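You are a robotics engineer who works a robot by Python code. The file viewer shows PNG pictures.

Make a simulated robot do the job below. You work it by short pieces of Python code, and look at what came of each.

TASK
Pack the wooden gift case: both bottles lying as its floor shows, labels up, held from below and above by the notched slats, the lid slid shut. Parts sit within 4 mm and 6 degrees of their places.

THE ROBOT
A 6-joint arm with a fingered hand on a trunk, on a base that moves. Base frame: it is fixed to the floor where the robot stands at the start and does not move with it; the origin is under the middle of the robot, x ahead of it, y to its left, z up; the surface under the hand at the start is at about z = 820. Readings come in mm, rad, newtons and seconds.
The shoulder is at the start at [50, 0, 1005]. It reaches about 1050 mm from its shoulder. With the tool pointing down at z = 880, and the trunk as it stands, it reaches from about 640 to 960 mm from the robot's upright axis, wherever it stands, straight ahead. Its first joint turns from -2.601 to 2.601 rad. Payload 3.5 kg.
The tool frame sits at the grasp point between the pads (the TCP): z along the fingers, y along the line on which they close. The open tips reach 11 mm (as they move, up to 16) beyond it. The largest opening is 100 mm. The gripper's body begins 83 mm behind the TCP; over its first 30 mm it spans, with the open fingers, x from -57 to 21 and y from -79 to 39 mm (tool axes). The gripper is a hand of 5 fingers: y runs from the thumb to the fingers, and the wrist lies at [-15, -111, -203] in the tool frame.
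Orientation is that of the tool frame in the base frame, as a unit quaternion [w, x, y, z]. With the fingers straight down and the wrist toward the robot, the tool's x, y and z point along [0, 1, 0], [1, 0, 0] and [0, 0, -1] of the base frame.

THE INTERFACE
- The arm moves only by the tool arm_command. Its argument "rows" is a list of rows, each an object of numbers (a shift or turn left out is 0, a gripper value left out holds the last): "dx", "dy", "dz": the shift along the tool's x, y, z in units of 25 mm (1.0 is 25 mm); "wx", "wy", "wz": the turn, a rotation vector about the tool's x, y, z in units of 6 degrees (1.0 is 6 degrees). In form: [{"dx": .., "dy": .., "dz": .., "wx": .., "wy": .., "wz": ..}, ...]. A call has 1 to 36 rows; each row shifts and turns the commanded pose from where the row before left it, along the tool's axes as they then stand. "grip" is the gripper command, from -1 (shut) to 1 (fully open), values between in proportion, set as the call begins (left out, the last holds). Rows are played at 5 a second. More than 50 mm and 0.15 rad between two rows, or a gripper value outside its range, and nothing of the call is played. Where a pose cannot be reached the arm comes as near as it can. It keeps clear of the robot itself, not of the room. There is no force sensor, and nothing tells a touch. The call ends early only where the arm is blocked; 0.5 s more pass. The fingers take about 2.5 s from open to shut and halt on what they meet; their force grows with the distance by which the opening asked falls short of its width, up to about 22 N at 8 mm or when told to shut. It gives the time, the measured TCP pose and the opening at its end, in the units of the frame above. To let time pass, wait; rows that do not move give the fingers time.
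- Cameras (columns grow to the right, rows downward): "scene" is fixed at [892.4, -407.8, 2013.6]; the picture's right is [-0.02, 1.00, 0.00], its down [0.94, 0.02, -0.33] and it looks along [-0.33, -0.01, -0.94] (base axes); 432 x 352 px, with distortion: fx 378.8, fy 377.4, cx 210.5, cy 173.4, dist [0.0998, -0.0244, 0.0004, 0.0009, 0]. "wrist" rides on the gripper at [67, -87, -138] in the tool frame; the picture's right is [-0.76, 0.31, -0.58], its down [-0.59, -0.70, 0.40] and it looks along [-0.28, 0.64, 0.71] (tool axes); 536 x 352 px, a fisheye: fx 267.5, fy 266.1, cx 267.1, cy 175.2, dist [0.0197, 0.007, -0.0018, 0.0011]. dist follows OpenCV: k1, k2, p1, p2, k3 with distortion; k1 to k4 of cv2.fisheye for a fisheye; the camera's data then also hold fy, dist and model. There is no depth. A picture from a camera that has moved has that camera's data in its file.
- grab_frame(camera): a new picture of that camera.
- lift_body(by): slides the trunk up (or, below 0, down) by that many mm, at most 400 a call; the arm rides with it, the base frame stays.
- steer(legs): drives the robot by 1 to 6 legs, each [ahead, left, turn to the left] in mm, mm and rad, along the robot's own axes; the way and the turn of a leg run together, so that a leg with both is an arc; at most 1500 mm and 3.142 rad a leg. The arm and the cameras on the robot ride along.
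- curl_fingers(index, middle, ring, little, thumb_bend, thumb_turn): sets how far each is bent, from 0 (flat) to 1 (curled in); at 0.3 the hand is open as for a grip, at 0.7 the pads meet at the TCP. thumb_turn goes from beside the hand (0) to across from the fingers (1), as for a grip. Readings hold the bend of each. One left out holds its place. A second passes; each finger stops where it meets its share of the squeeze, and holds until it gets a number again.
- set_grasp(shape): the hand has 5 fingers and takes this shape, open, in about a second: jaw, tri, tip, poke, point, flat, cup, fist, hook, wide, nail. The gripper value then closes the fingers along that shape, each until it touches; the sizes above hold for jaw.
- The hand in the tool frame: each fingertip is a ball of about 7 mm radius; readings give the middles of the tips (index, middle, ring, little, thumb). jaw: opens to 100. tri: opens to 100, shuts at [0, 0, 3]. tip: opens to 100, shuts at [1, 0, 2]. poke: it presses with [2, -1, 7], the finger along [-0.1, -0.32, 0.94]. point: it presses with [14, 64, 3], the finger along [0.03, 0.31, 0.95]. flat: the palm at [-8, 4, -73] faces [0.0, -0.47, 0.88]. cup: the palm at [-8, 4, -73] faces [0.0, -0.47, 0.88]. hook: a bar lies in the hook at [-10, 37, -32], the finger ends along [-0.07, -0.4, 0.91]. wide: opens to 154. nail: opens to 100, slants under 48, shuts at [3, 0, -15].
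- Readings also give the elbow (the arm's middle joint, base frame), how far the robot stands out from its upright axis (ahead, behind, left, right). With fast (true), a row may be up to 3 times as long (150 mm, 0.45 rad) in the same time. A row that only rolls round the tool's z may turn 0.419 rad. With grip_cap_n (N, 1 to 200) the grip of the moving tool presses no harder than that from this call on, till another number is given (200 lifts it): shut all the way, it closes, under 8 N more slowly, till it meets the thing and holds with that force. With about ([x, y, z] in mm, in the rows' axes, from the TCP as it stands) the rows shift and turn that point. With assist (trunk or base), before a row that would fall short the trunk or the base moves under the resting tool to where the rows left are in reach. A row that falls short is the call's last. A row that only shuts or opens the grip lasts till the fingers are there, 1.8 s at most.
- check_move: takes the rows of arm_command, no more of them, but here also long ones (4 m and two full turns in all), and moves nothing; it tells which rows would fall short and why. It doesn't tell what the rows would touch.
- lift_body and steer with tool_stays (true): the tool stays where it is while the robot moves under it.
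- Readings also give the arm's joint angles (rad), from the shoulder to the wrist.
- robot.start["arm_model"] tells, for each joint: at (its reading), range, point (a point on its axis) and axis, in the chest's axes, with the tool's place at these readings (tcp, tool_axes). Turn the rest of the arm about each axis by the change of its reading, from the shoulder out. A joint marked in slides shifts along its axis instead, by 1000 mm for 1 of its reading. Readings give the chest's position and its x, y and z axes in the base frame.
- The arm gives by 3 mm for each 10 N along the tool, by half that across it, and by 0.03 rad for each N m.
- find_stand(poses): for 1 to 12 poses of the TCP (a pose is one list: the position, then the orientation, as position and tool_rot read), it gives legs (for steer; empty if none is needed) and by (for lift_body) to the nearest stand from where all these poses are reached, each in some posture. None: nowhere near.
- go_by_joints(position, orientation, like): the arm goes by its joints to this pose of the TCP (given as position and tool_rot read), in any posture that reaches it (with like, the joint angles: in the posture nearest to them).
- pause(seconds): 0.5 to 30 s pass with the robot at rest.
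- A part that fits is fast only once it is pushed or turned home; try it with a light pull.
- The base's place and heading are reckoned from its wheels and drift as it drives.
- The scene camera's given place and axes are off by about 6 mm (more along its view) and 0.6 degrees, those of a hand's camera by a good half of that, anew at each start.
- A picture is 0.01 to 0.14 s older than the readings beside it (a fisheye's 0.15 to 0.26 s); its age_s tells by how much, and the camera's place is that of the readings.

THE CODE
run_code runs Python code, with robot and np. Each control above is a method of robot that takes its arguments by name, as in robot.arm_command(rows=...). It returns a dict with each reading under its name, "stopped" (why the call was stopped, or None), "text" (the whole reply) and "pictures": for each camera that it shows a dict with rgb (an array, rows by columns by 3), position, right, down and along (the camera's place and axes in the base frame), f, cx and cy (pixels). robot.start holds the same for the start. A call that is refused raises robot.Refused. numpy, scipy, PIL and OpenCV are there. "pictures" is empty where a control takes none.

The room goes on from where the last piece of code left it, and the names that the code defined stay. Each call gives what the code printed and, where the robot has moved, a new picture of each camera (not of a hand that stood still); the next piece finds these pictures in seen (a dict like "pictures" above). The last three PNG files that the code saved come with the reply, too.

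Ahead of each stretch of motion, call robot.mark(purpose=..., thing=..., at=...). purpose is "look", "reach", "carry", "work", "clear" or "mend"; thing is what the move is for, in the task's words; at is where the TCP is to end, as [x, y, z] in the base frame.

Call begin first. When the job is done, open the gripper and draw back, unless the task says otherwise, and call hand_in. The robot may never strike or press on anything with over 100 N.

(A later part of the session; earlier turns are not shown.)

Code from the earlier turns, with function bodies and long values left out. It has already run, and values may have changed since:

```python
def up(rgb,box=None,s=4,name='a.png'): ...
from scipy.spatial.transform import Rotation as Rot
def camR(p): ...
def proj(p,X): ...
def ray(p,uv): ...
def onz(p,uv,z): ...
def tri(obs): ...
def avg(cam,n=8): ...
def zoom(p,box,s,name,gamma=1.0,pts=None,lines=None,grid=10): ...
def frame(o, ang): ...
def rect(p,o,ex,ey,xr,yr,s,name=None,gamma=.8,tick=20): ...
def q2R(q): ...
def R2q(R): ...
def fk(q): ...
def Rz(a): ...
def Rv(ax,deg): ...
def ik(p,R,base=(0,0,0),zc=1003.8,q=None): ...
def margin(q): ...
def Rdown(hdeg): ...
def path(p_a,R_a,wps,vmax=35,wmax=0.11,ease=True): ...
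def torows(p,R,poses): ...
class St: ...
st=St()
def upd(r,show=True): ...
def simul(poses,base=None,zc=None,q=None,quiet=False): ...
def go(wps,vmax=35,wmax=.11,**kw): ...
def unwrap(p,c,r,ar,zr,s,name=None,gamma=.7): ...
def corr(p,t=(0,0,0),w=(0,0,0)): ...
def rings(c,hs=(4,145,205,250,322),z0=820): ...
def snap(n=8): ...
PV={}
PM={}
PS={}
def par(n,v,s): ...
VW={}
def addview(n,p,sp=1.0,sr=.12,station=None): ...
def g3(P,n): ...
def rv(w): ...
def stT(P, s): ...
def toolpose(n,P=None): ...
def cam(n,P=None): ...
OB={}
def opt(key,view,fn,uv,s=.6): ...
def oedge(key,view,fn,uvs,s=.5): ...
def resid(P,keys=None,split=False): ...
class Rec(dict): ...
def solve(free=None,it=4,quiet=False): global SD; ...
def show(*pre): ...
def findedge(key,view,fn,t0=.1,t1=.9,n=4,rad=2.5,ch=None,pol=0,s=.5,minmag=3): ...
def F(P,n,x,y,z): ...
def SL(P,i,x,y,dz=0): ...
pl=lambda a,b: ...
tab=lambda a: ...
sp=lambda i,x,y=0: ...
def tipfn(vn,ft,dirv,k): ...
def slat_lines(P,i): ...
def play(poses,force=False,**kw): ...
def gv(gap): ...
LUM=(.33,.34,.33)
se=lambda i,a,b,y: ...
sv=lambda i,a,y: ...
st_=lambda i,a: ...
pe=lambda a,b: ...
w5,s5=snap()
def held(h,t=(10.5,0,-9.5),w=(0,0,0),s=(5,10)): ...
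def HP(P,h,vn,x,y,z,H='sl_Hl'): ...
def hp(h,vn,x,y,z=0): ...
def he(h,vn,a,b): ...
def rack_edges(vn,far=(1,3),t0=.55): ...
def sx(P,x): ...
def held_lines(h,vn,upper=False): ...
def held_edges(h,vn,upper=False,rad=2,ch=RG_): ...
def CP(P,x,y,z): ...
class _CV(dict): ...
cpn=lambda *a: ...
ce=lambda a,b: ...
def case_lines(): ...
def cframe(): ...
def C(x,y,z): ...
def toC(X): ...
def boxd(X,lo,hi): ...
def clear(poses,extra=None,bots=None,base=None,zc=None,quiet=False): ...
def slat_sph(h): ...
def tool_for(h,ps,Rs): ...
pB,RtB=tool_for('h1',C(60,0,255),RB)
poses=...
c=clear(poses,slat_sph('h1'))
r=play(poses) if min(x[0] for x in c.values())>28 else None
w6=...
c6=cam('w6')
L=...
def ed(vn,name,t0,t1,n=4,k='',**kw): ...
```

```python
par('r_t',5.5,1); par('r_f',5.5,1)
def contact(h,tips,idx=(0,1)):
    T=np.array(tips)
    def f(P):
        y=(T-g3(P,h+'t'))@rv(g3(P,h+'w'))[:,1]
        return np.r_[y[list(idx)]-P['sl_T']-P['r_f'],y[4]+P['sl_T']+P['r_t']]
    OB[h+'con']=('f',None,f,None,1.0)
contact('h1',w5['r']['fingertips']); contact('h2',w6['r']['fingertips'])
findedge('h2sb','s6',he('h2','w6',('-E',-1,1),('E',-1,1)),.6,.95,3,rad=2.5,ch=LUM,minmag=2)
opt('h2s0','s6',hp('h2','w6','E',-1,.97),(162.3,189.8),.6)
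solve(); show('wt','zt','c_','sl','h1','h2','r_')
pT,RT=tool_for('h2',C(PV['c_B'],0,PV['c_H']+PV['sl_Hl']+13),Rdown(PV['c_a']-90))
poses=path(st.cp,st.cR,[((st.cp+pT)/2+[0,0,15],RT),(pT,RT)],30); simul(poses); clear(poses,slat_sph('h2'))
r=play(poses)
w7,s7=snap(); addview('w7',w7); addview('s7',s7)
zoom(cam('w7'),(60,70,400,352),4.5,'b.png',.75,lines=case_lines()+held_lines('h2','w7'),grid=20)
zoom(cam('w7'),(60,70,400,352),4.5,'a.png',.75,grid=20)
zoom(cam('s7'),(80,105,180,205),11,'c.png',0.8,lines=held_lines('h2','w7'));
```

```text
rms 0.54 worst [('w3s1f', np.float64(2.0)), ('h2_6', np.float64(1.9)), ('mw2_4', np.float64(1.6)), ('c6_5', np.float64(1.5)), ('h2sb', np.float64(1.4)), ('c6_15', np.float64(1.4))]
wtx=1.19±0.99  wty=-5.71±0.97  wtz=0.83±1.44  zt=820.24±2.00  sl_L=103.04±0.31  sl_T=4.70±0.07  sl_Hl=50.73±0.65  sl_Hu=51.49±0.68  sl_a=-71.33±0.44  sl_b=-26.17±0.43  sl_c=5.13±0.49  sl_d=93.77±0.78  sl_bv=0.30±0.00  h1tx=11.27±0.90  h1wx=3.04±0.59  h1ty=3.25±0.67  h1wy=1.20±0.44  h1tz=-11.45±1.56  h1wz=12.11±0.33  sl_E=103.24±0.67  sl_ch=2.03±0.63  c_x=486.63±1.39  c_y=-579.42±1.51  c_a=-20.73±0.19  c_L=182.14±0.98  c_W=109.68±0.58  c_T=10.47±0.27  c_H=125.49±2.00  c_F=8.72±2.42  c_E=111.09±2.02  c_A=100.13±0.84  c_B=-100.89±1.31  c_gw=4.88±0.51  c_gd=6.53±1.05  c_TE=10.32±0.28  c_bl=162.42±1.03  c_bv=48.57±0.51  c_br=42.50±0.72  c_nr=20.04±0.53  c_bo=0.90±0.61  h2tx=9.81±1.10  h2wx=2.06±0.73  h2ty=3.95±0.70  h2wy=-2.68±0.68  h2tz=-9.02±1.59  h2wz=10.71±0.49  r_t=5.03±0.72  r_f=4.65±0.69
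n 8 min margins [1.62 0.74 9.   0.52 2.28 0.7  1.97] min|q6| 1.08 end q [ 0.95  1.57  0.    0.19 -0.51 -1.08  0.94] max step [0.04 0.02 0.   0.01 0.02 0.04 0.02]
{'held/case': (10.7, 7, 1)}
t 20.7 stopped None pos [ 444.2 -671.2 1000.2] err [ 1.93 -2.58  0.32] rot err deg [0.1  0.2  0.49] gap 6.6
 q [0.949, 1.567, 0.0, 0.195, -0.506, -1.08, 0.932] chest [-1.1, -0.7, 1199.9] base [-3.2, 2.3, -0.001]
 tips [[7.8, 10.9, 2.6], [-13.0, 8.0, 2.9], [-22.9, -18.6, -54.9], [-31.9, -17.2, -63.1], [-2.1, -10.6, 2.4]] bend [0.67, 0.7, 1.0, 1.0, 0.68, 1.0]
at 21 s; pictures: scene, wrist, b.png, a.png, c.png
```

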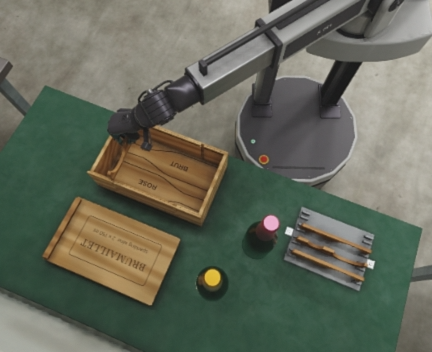

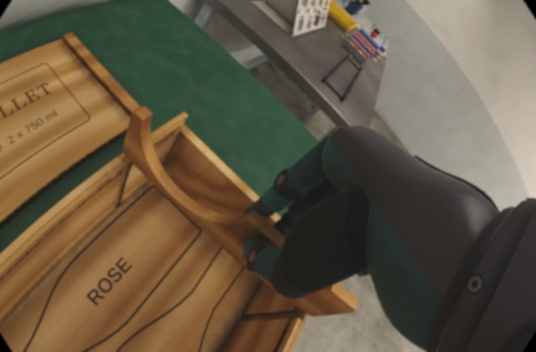

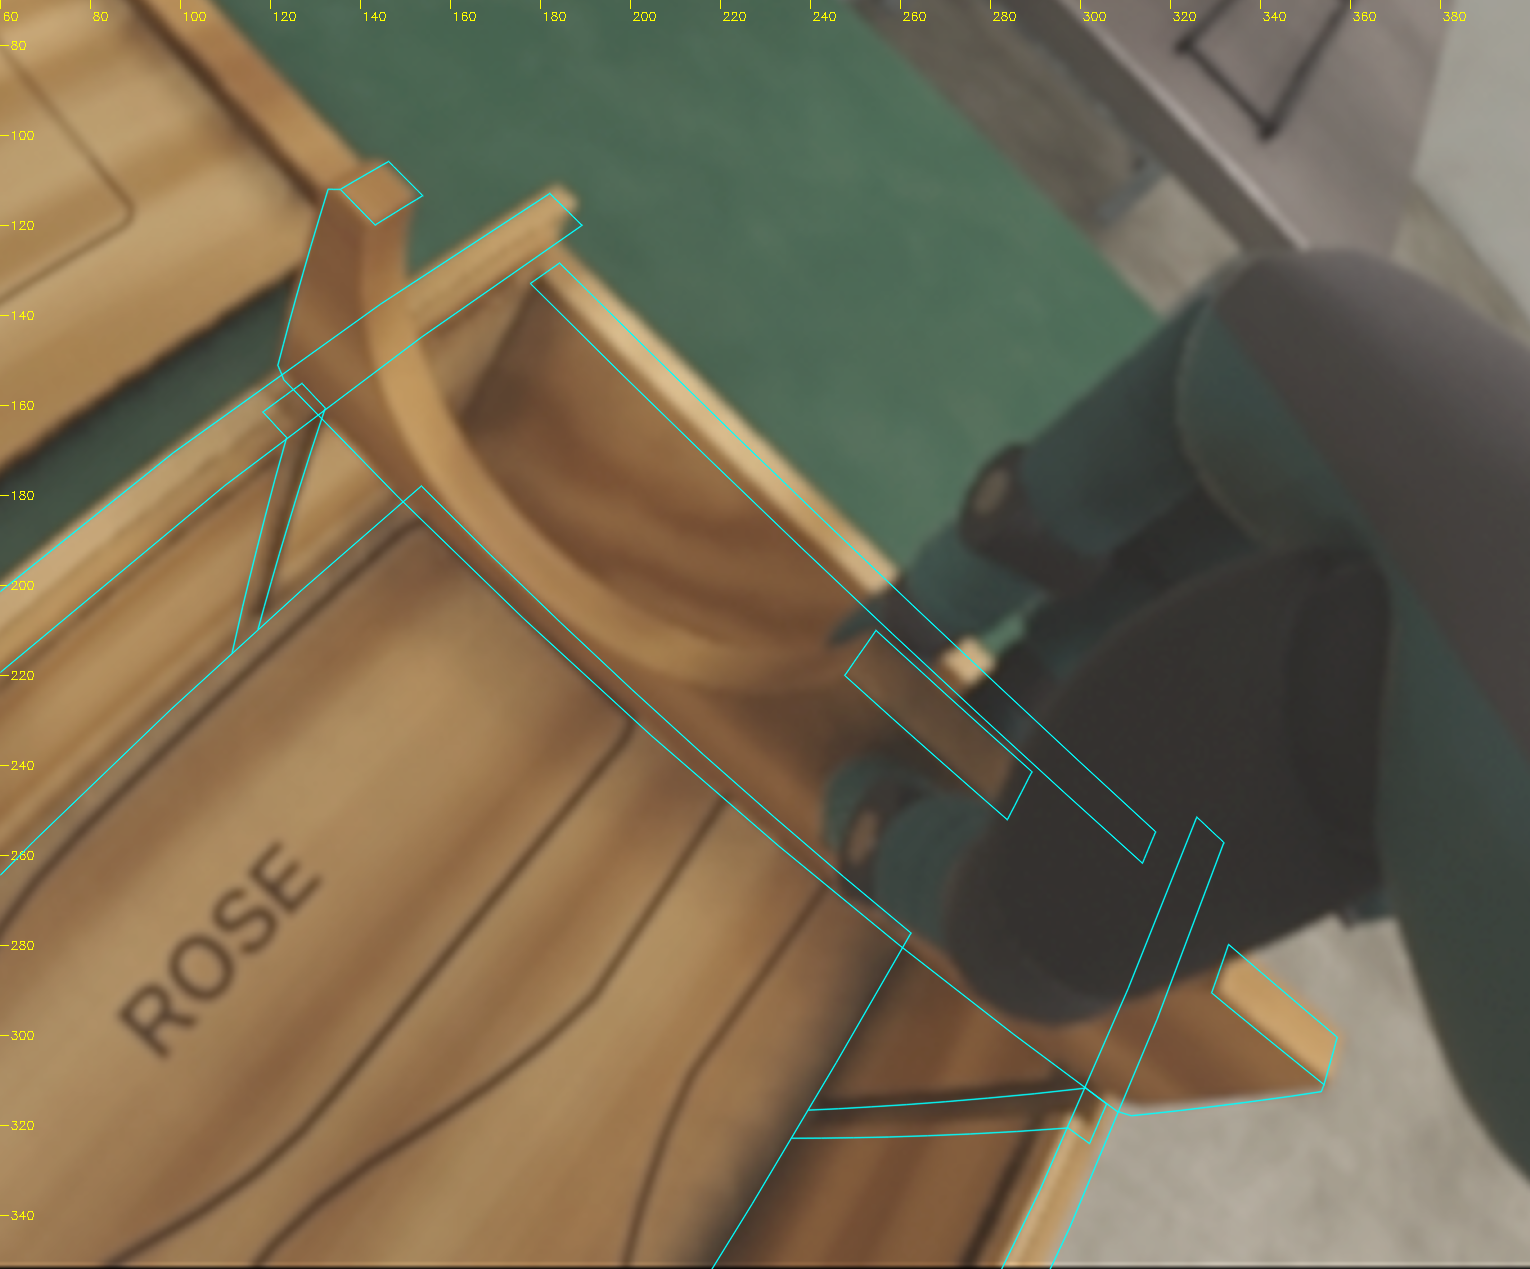

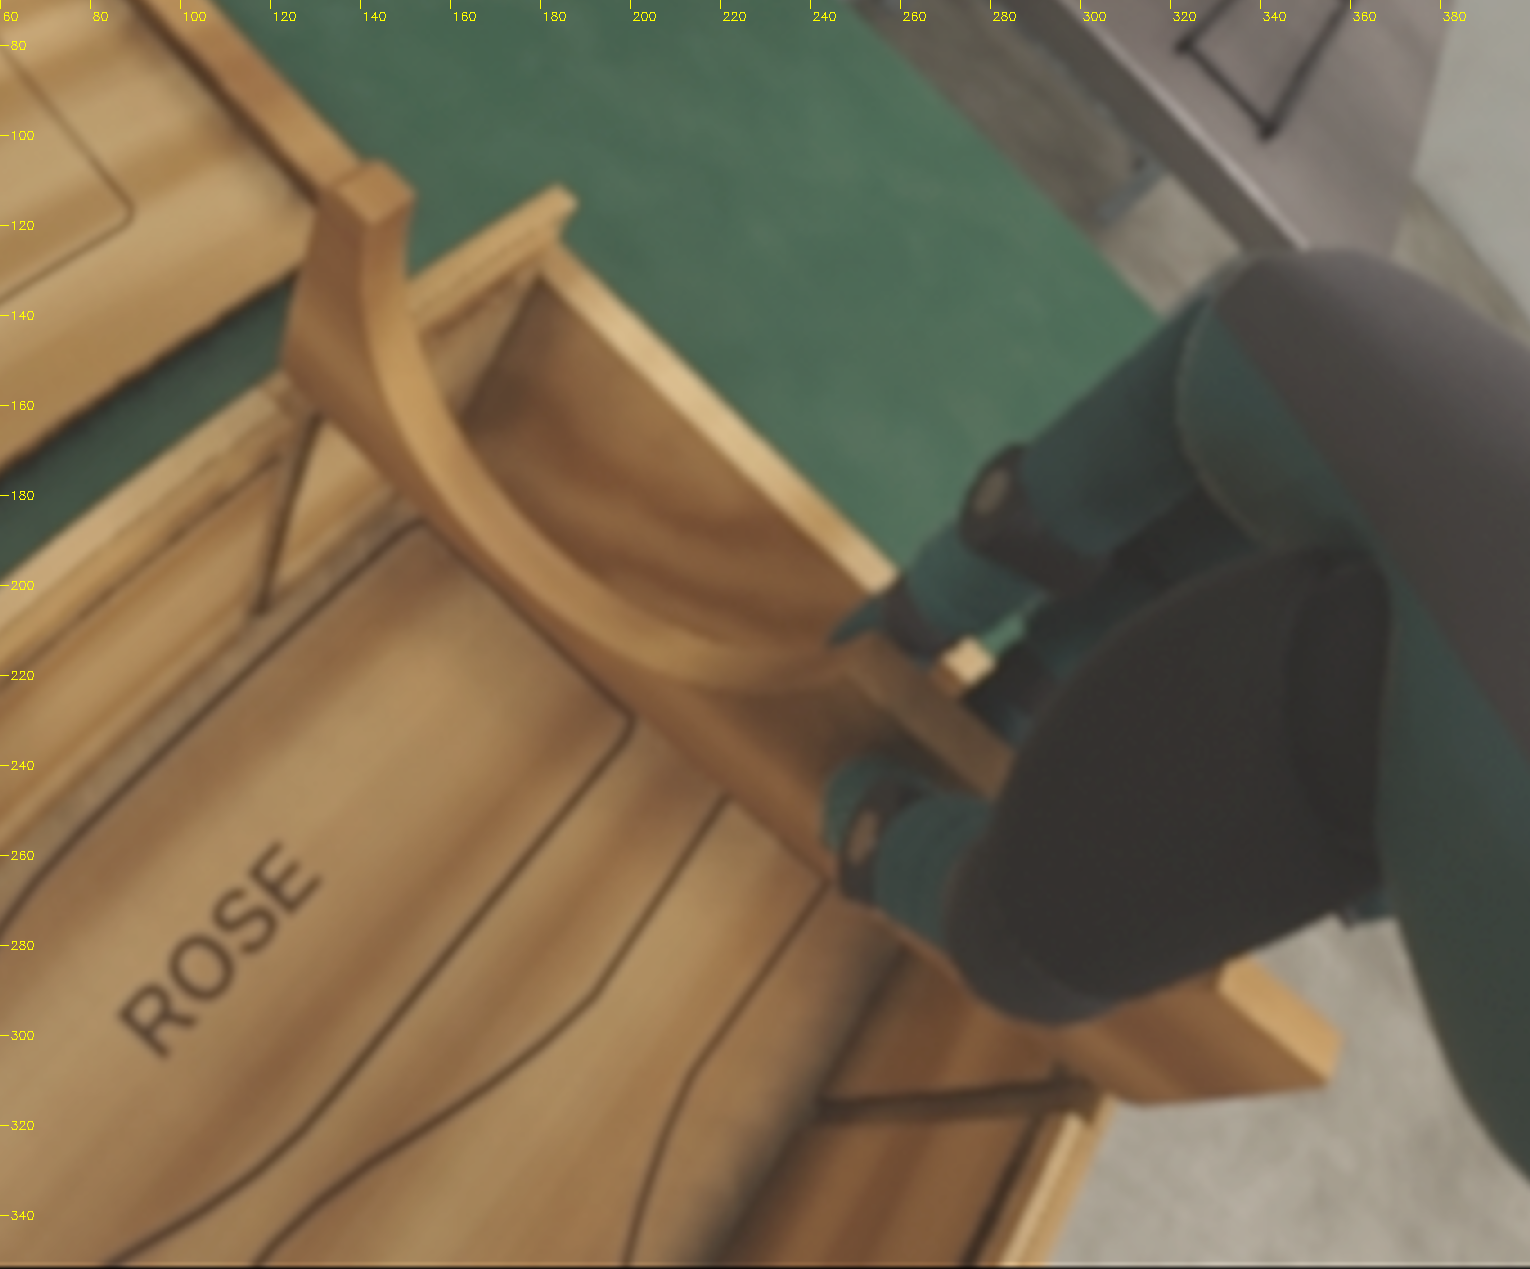

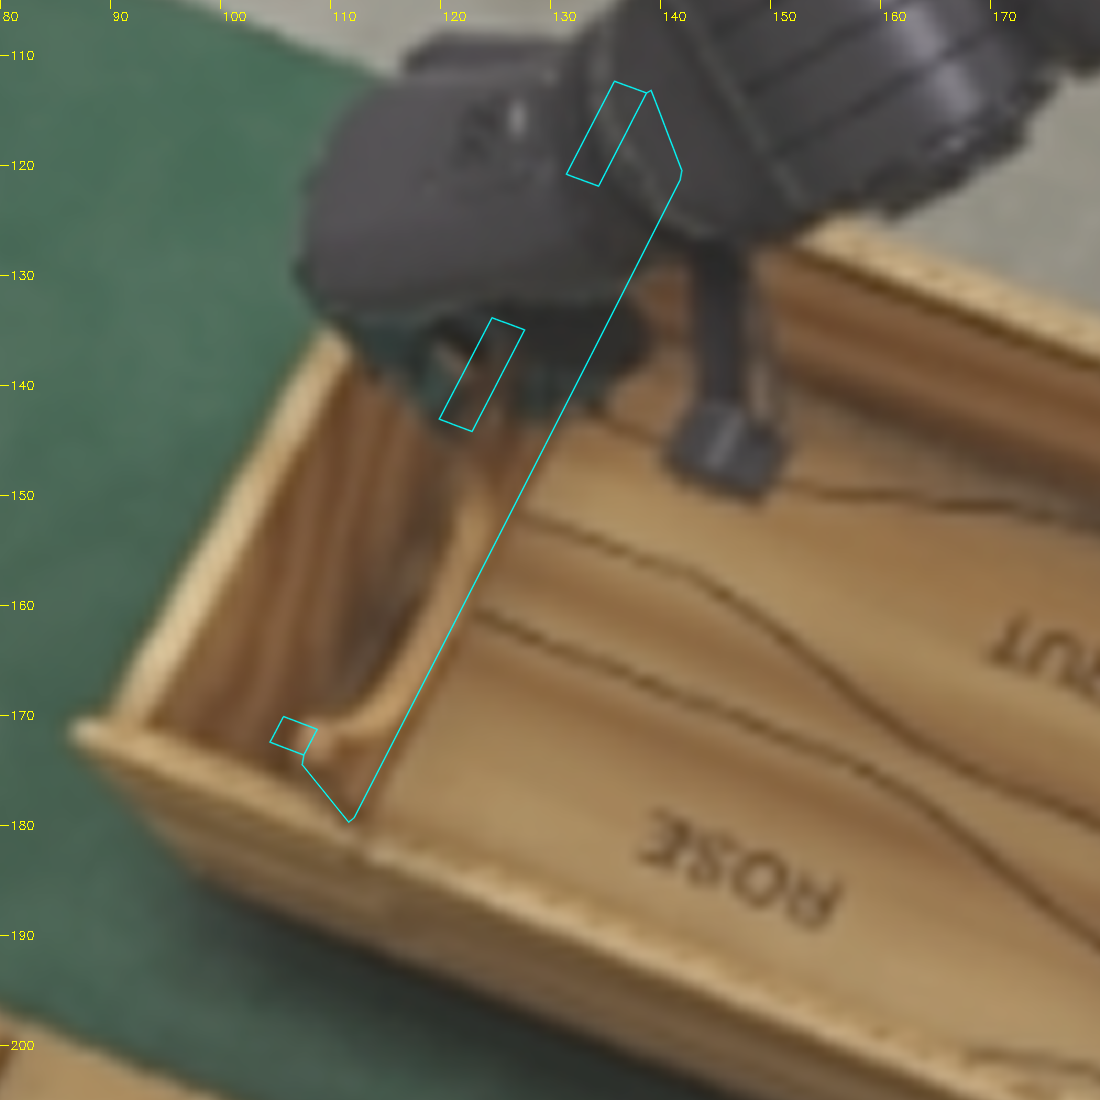

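```python
def usecmd(n,wc=.6):
    p=VW[n]
    if p.get('cmd') is None: return
    d=(p['cmd'][0]-p['tool'][0])*wc
    for i,k in enumerate('xyz'): PM[n+'t'+k]=d[i]; PV[n+'t'+k]=d[i]; PS[n+'t'+k]=.9; PS[n+'w'+k]=.15
for n in ('w3','w4','w5','w6','w7'): usecmd(n)
c7=cam('w7')
zoom(c7,(100,98,210,225),10,'a.png',.8,grid=5)
zoom(c7,(230,270,370,352),11,'b.png',.8,grid=5)
zoom(cam('s7'),(98,160,130,192),28,'c.png',.8,grid=2);
```

```text
at 21 s; pictures: a.png, b.png, c.png
```

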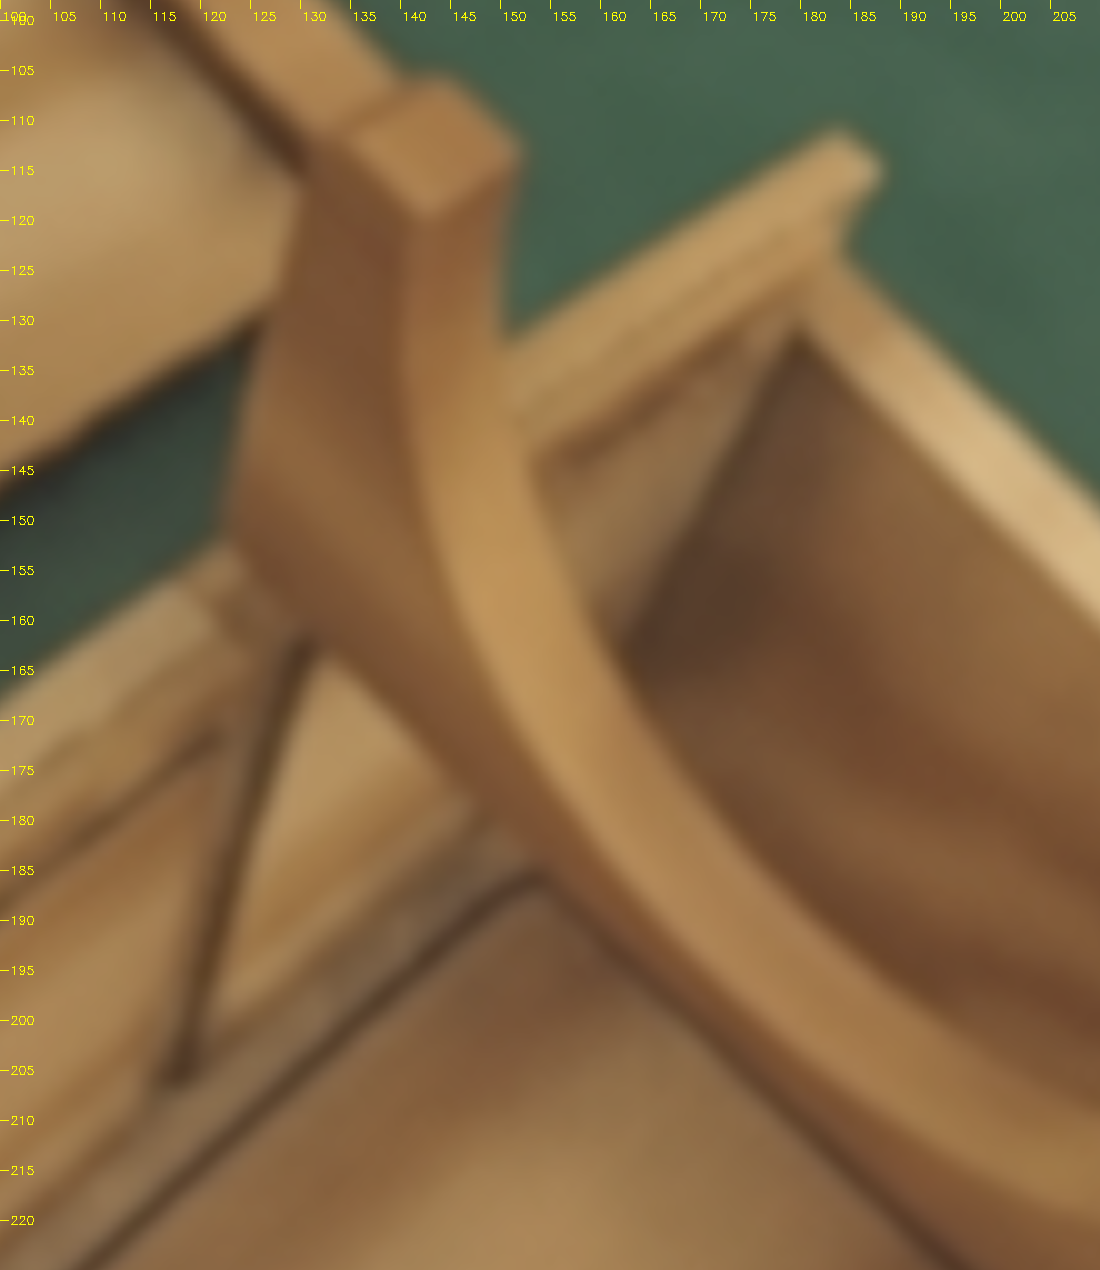

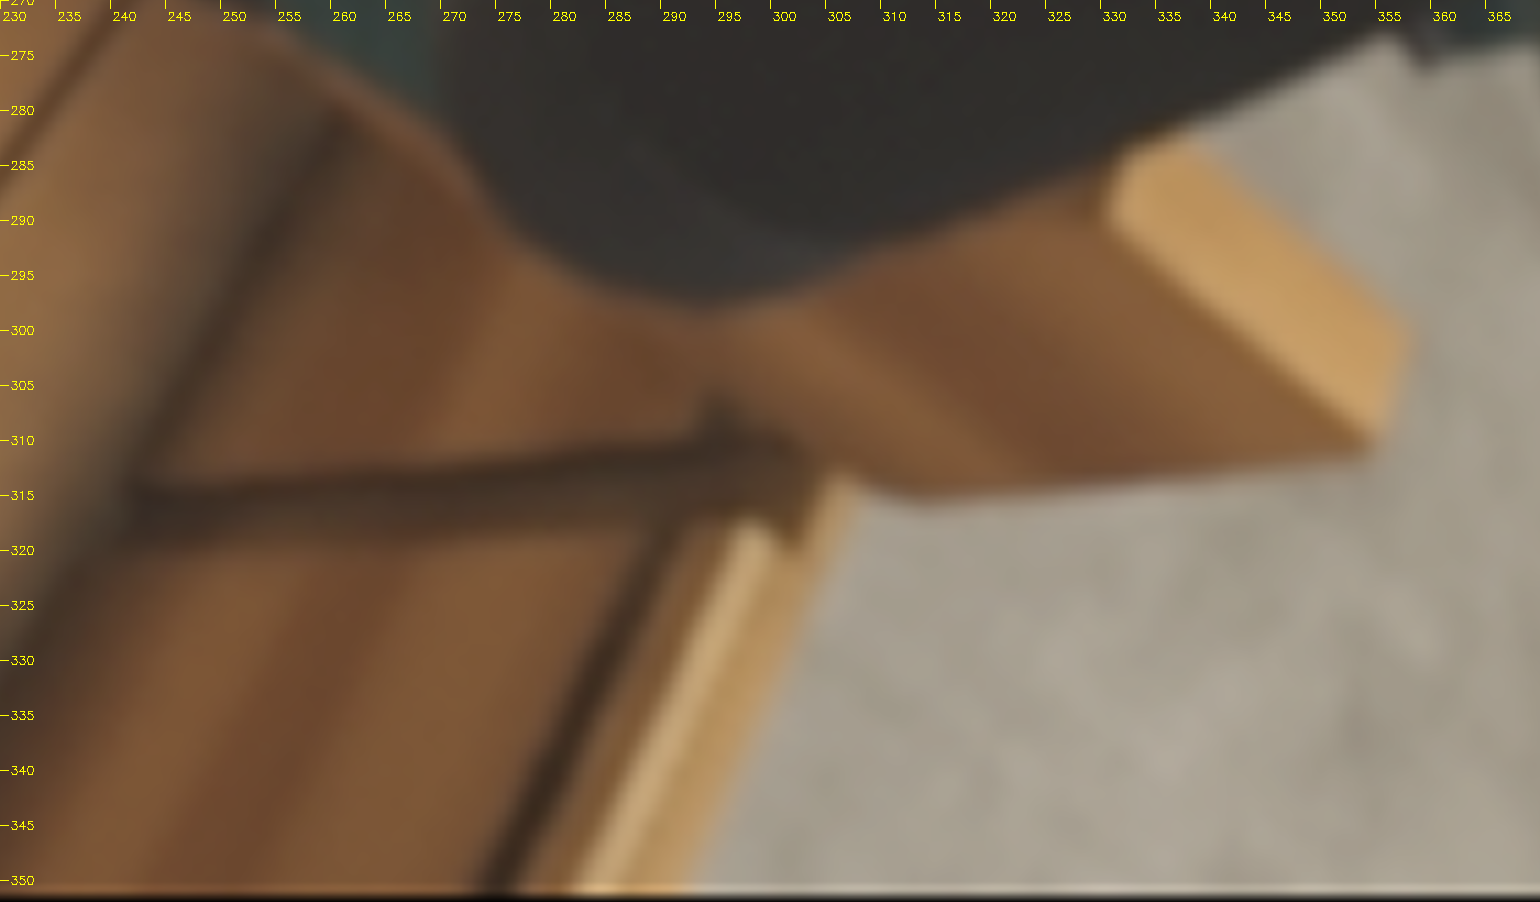

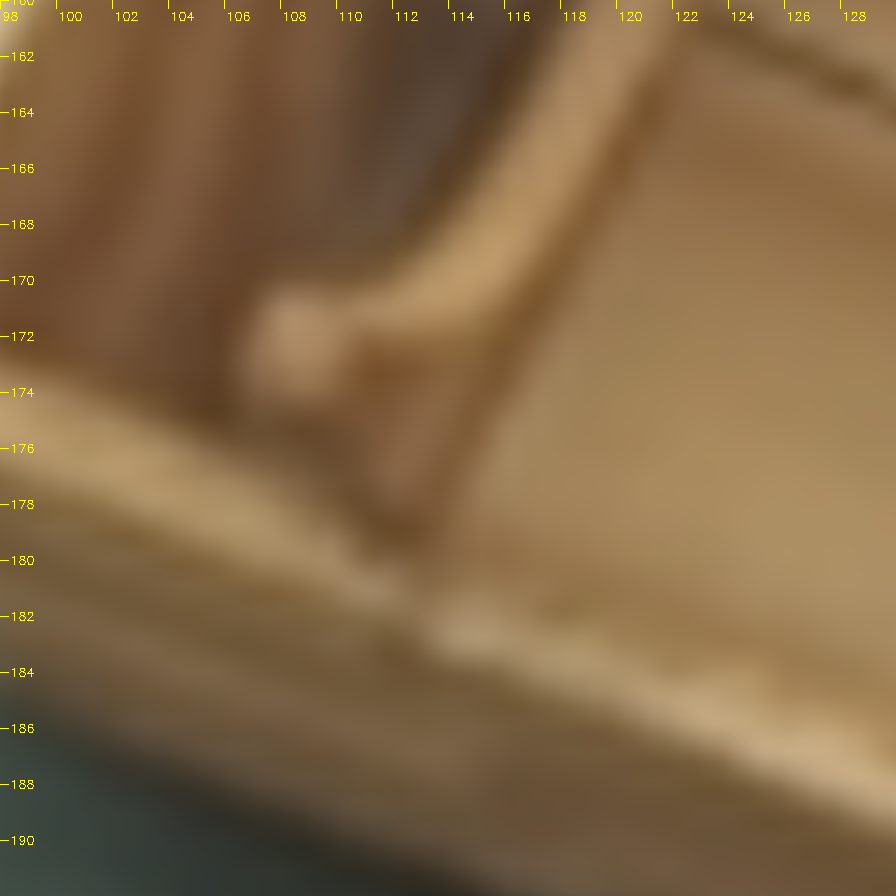

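```python
L=[(('bo-bl','bv+br','F'),(153.8,185)),(('bo-bl','bv-br','F'),(201,230)),(('-L','W','H'),(183.7,110.3)),(('-L+TE','W-T','E'),(179.7,131)),(('B+gw','-W+T','H'),(297.3,317)),(('B+gw','-W+T-gd','H'),(302.5,320.3)),(('B+gw','W-T+gd','H'),(119,157.3)),(('B+gw','W-T','H'),(125,164.5))]
for j,(a,uv) in enumerate(L): opt('c7_%d'%j,'w7',cpn(*a),uv,.7)
gedge=lambda g,s,side:ce(('%s%sgw'%(g,s),'%s(W-T)'%side,'F'),('%s%sgw'%(g,s),'%s(W-T)'%side,'H'))
held('h3',g3(PV,'h2t'),g3(PV,'h2w')); contact('h3',w7['r']['fingertips'])
for j,(a,uv) in enumerate([(('d',-1),(142.7,120)),(('d',1),(152.5,113.7)),(('a',-1),(330.5,290.3)),(('Lb',-1),(134.3,112.3)),(('Lb',1),(145,105.7)),(('-Lb',-1),(355.3,310.5)),(('-Lb',1),(358.7,300.3)),(('-Lb',-1,1),(312.5,315.9)),(('E',-1,.96),(122,151))]): opt('h3_%d'%j,'w7',hp('h3','w7',*a),uv,.8)
opt('h3s0','s7',hp('h3','w7',98.5,0,0),(108.4,172.3),.4)
solve()
for _ in range(2):
    findedge('w7g1','w7',gedge('B','-','-'),.1,.8,4,ch=LUM,rad=2); findedge('w7g2','w7',gedge('B','+','-'),.2,.8,4,ch=LUM,rad=2); findedge('w7g3','w7',gedge('B','-','+'),.15,.9,4,ch=LUM,rad=1.5,pol=1)
    ed('w7','far',.3,.72,5); ed('w7','far',.89,.98,2,k='2'); ed('w7','endm',.08,.55); ed('w7','endmi',.08,.55); ed('w7','near',.66,.74,2,ch=(1,0,-1)); ed('w7','neari',.66,.74,2)
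    e=lambda k,a,b,*x,**kw: findedge('h3'+k,'w7',he('h3','w7',a,b),*x,rad=2,**kw)
    e('vp',('E',-1,0),('E',-1,1),.5,.85,2,ch=LUM); e('vm',('-E',-1,0),('-E',-1,1),.1,.9,3,ch=LUM); e('b1',(78,-1,1),(92,-1,1),0,1,2,ch=LUM); e('b2',(5,-1,1),(25,-1,1),0,1,2,ch=LUM); e('tn',(-98,-1,0),(-75,-1,0),0,1,2,ch=LUM)
    findedge('h3sb','s7',he('h3','w7',('-E',-1,1),('E',-1,1)),.62,.92,3,rad=2,ch=LUM,minmag=2)
    solve()
show('wt','zt','c_','sl','h3','w7')
def report(h,vn,g):
    for a in [('E',0,1),('-E',0,1),('E',0,0),('-E',0,0)]: print(a,toC(HP(PV,h,vn,*a))-[PV['c_'+g],0,PV['c_H']])
report('h3','w7','B')
zoom(cam('w7'),(100,95,370,345),5.5,'b.png',.75,lines=case_lines()+held_lines('h3','w7'),grid=20);
```

```text
rms 0.55 worst [('w3s1f', np.float64(2.0)), ('h3_7', np.float64(1.6)), ('mw2_4', np.float64(1.6)), ('mw0_2', np.float64(1.5)), ('h2_6', np.float64(1.5)), ('c6_5', np.float64(1.5))]
rms 0.57 worst [('h3sb', np.float64(2.1)), ('w3s1f', np.float64(2.0)), ('h3_7', np.float64(1.8)), ('h2_6', np.float64(1.5)), ('mw2_4', np.float64(1.5)), ('mw0_2', np.float64(1.5))]
rms 0.57 worst [('h3sb', np.float64(2.0)), ('w3s1f', np.float64(2.0)), ('h3_7', np.float64(1.7)), ('mw0_2', np.float64(1.5)), ('mw2_4', np.float64(1.5)), ('h2_6', np.float64(1.5))]
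wtx=0.96±0.95  wty=-5.56±0.91  wtz=0.07±1.37  zt=819.48±1.91  sl_L=103.34±0.30  sl_T=4.70±0.07  sl_Hl=50.40±0.58  sl_Hu=51.34±0.65  sl_a=-71.65±0.41  sl_b=-26.28±0.43  sl_c=5.10±0.49  sl_d=94.31±0.66  sl_bv=0.30±0.00  sl_E=103.72±0.59  sl_ch=1.81±0.39  c_x=485.67±0.98  c_y=-580.62±0.99  c_a=-20.72±0.15  c_L=183.03±0.72  c_W=109.97±0.47  c_T=10.37±0.22  c_H=124.78±1.76  c_F=8.52±2.21  c_E=110.83±1.80  c_A=100.63±0.67  c_B=-100.46±0.55  c_gw=4.84±0.19  c_gd=7.33±0.49  c_TE=10.38±0.24  c_bl=162.66±0.82  c_bv=48.65±0.42  c_br=42.39±0.51  c_nr=20.03±0.53  c_bo=1.12±0.55  w7tx=-0.80±0.73  w7wx=0.08±0.13  w7ty=1.95±0.77  w7wy=-0.02±0.13  w7tz=-0.80±0.66  w7wz=-0.04±0.11  h3tx=9.63±0.90  h3wx=0.36±0.48  h3ty=3.01±0.65  h3wy=-2.84±0.42  h3tz=-10.05±1.51  h3wz=10.04±0.29
('E', 0, 1) [  2.34 104.89  14.83]
('-E', 0, 1) [  -1.55 -102.51   15.75]
('E', 0, 0) [  3.77 105.09  65.21]
('-E', 0, 0) [  -0.12 -102.32   66.13]
at 21 s; pictures: b.png
```

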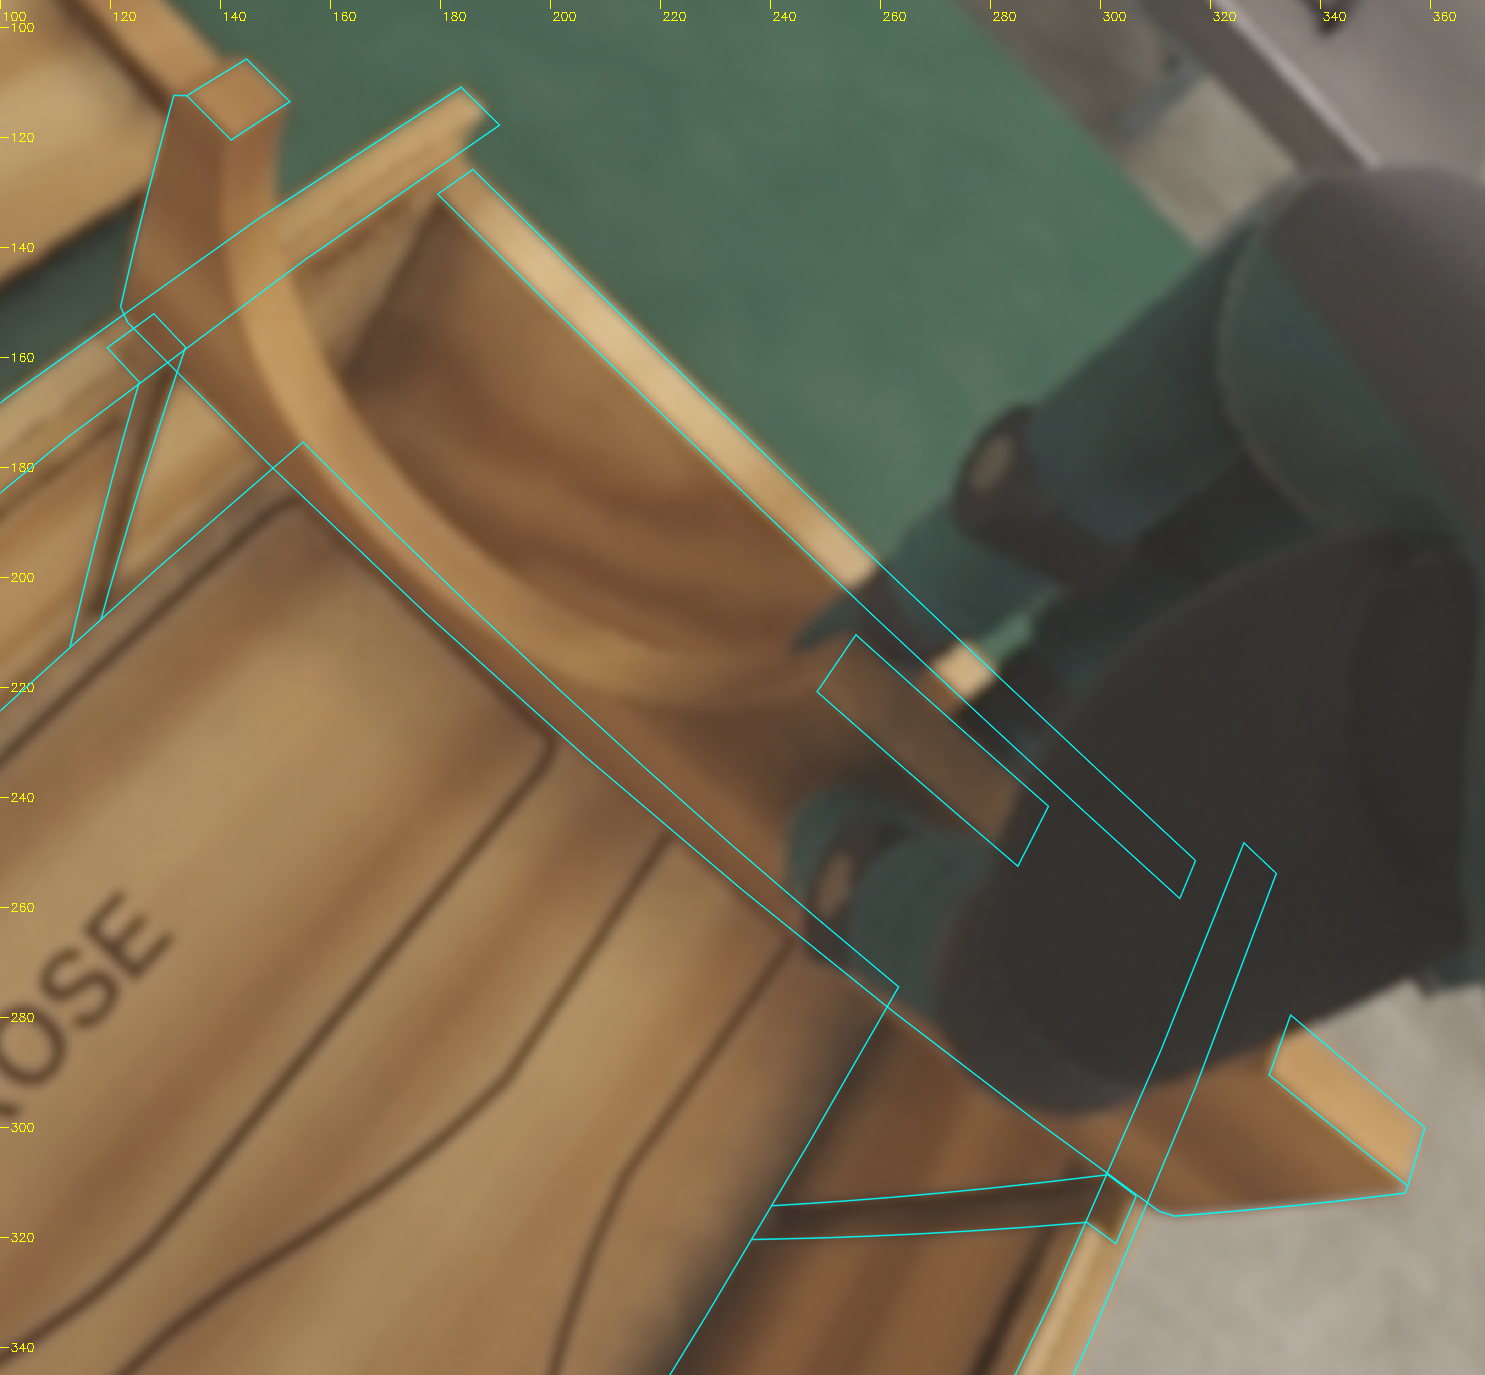

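```python
def objpose(h,vn):
    tp,tR=toolpose(vn); return tp+tR@g3(PV,h+'t'),tR@rv(g3(PV,h+'w'))
def servo(h,vn,ps,Rs):
    p,R=objpose(h,vn); tp,tR=toolpose(vn); D=Rs@R.T; tp2=ps+D@(tp-p); cp,cR=VW[vn]['cmd']
    return cp+(tp2-tp),D@cR
pT,RT=servo('h3','w7',C(PV['c_B'],0,PV['c_H']+PV['sl_Hl']+2),Rdown(PV['c_a']-90)); print(pT-st.cp,np.degrees(Rot.from_matrix(RT@st.cR.T).as_rotvec()))
r=go([(pT,RT)],7)
def newview(k):
    w,s=snap(); addview('w%d'%k,w); addview('s%d'%k,s); usecmd('w%d'%k); return w,s
w8,s8=newview(8)
c=cam('w8')
zoom(c,(100,98,210,225),10,'a.png',.8,grid=5)
zoom(c,(230,270,370,352),11,'b.png',.8,grid=5)
zoom(cam('w8'),(100,95,370,345),5.5,'c.png',.75,lines=case_lines()+held_lines('h3','w8'),grid=20);
```

```text
[ -1.71  -0.79 -13.28] [ 1.43 -0.8  -1.08]
t 22.0 stopped None pos [ 442.9 -669.9  986.7] err [ 2.34 -0.49  0.11] rot err deg [-0.07  0.51  0.11] gap 8.8
 q [0.955, 1.552, 0.0, 0.197, -0.494, -1.087, 0.951] chest [-1.2, -0.7, 1199.9] base [-3.2, 2.3, -0.001]
 tips [[6.9, 10.9, 2.7], [-13.0, 8.0, 2.9], [-22.9, -18.6, -54.9], [-31.9, -17.2, -63.1], [-2.1, -10.6, 2.4]] bend [0.68, 0.7, 1.0, 1.0, 0.68, 1.0]
at 22 s; pictures: scene, wrist, a.png, b.png, c.png
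```

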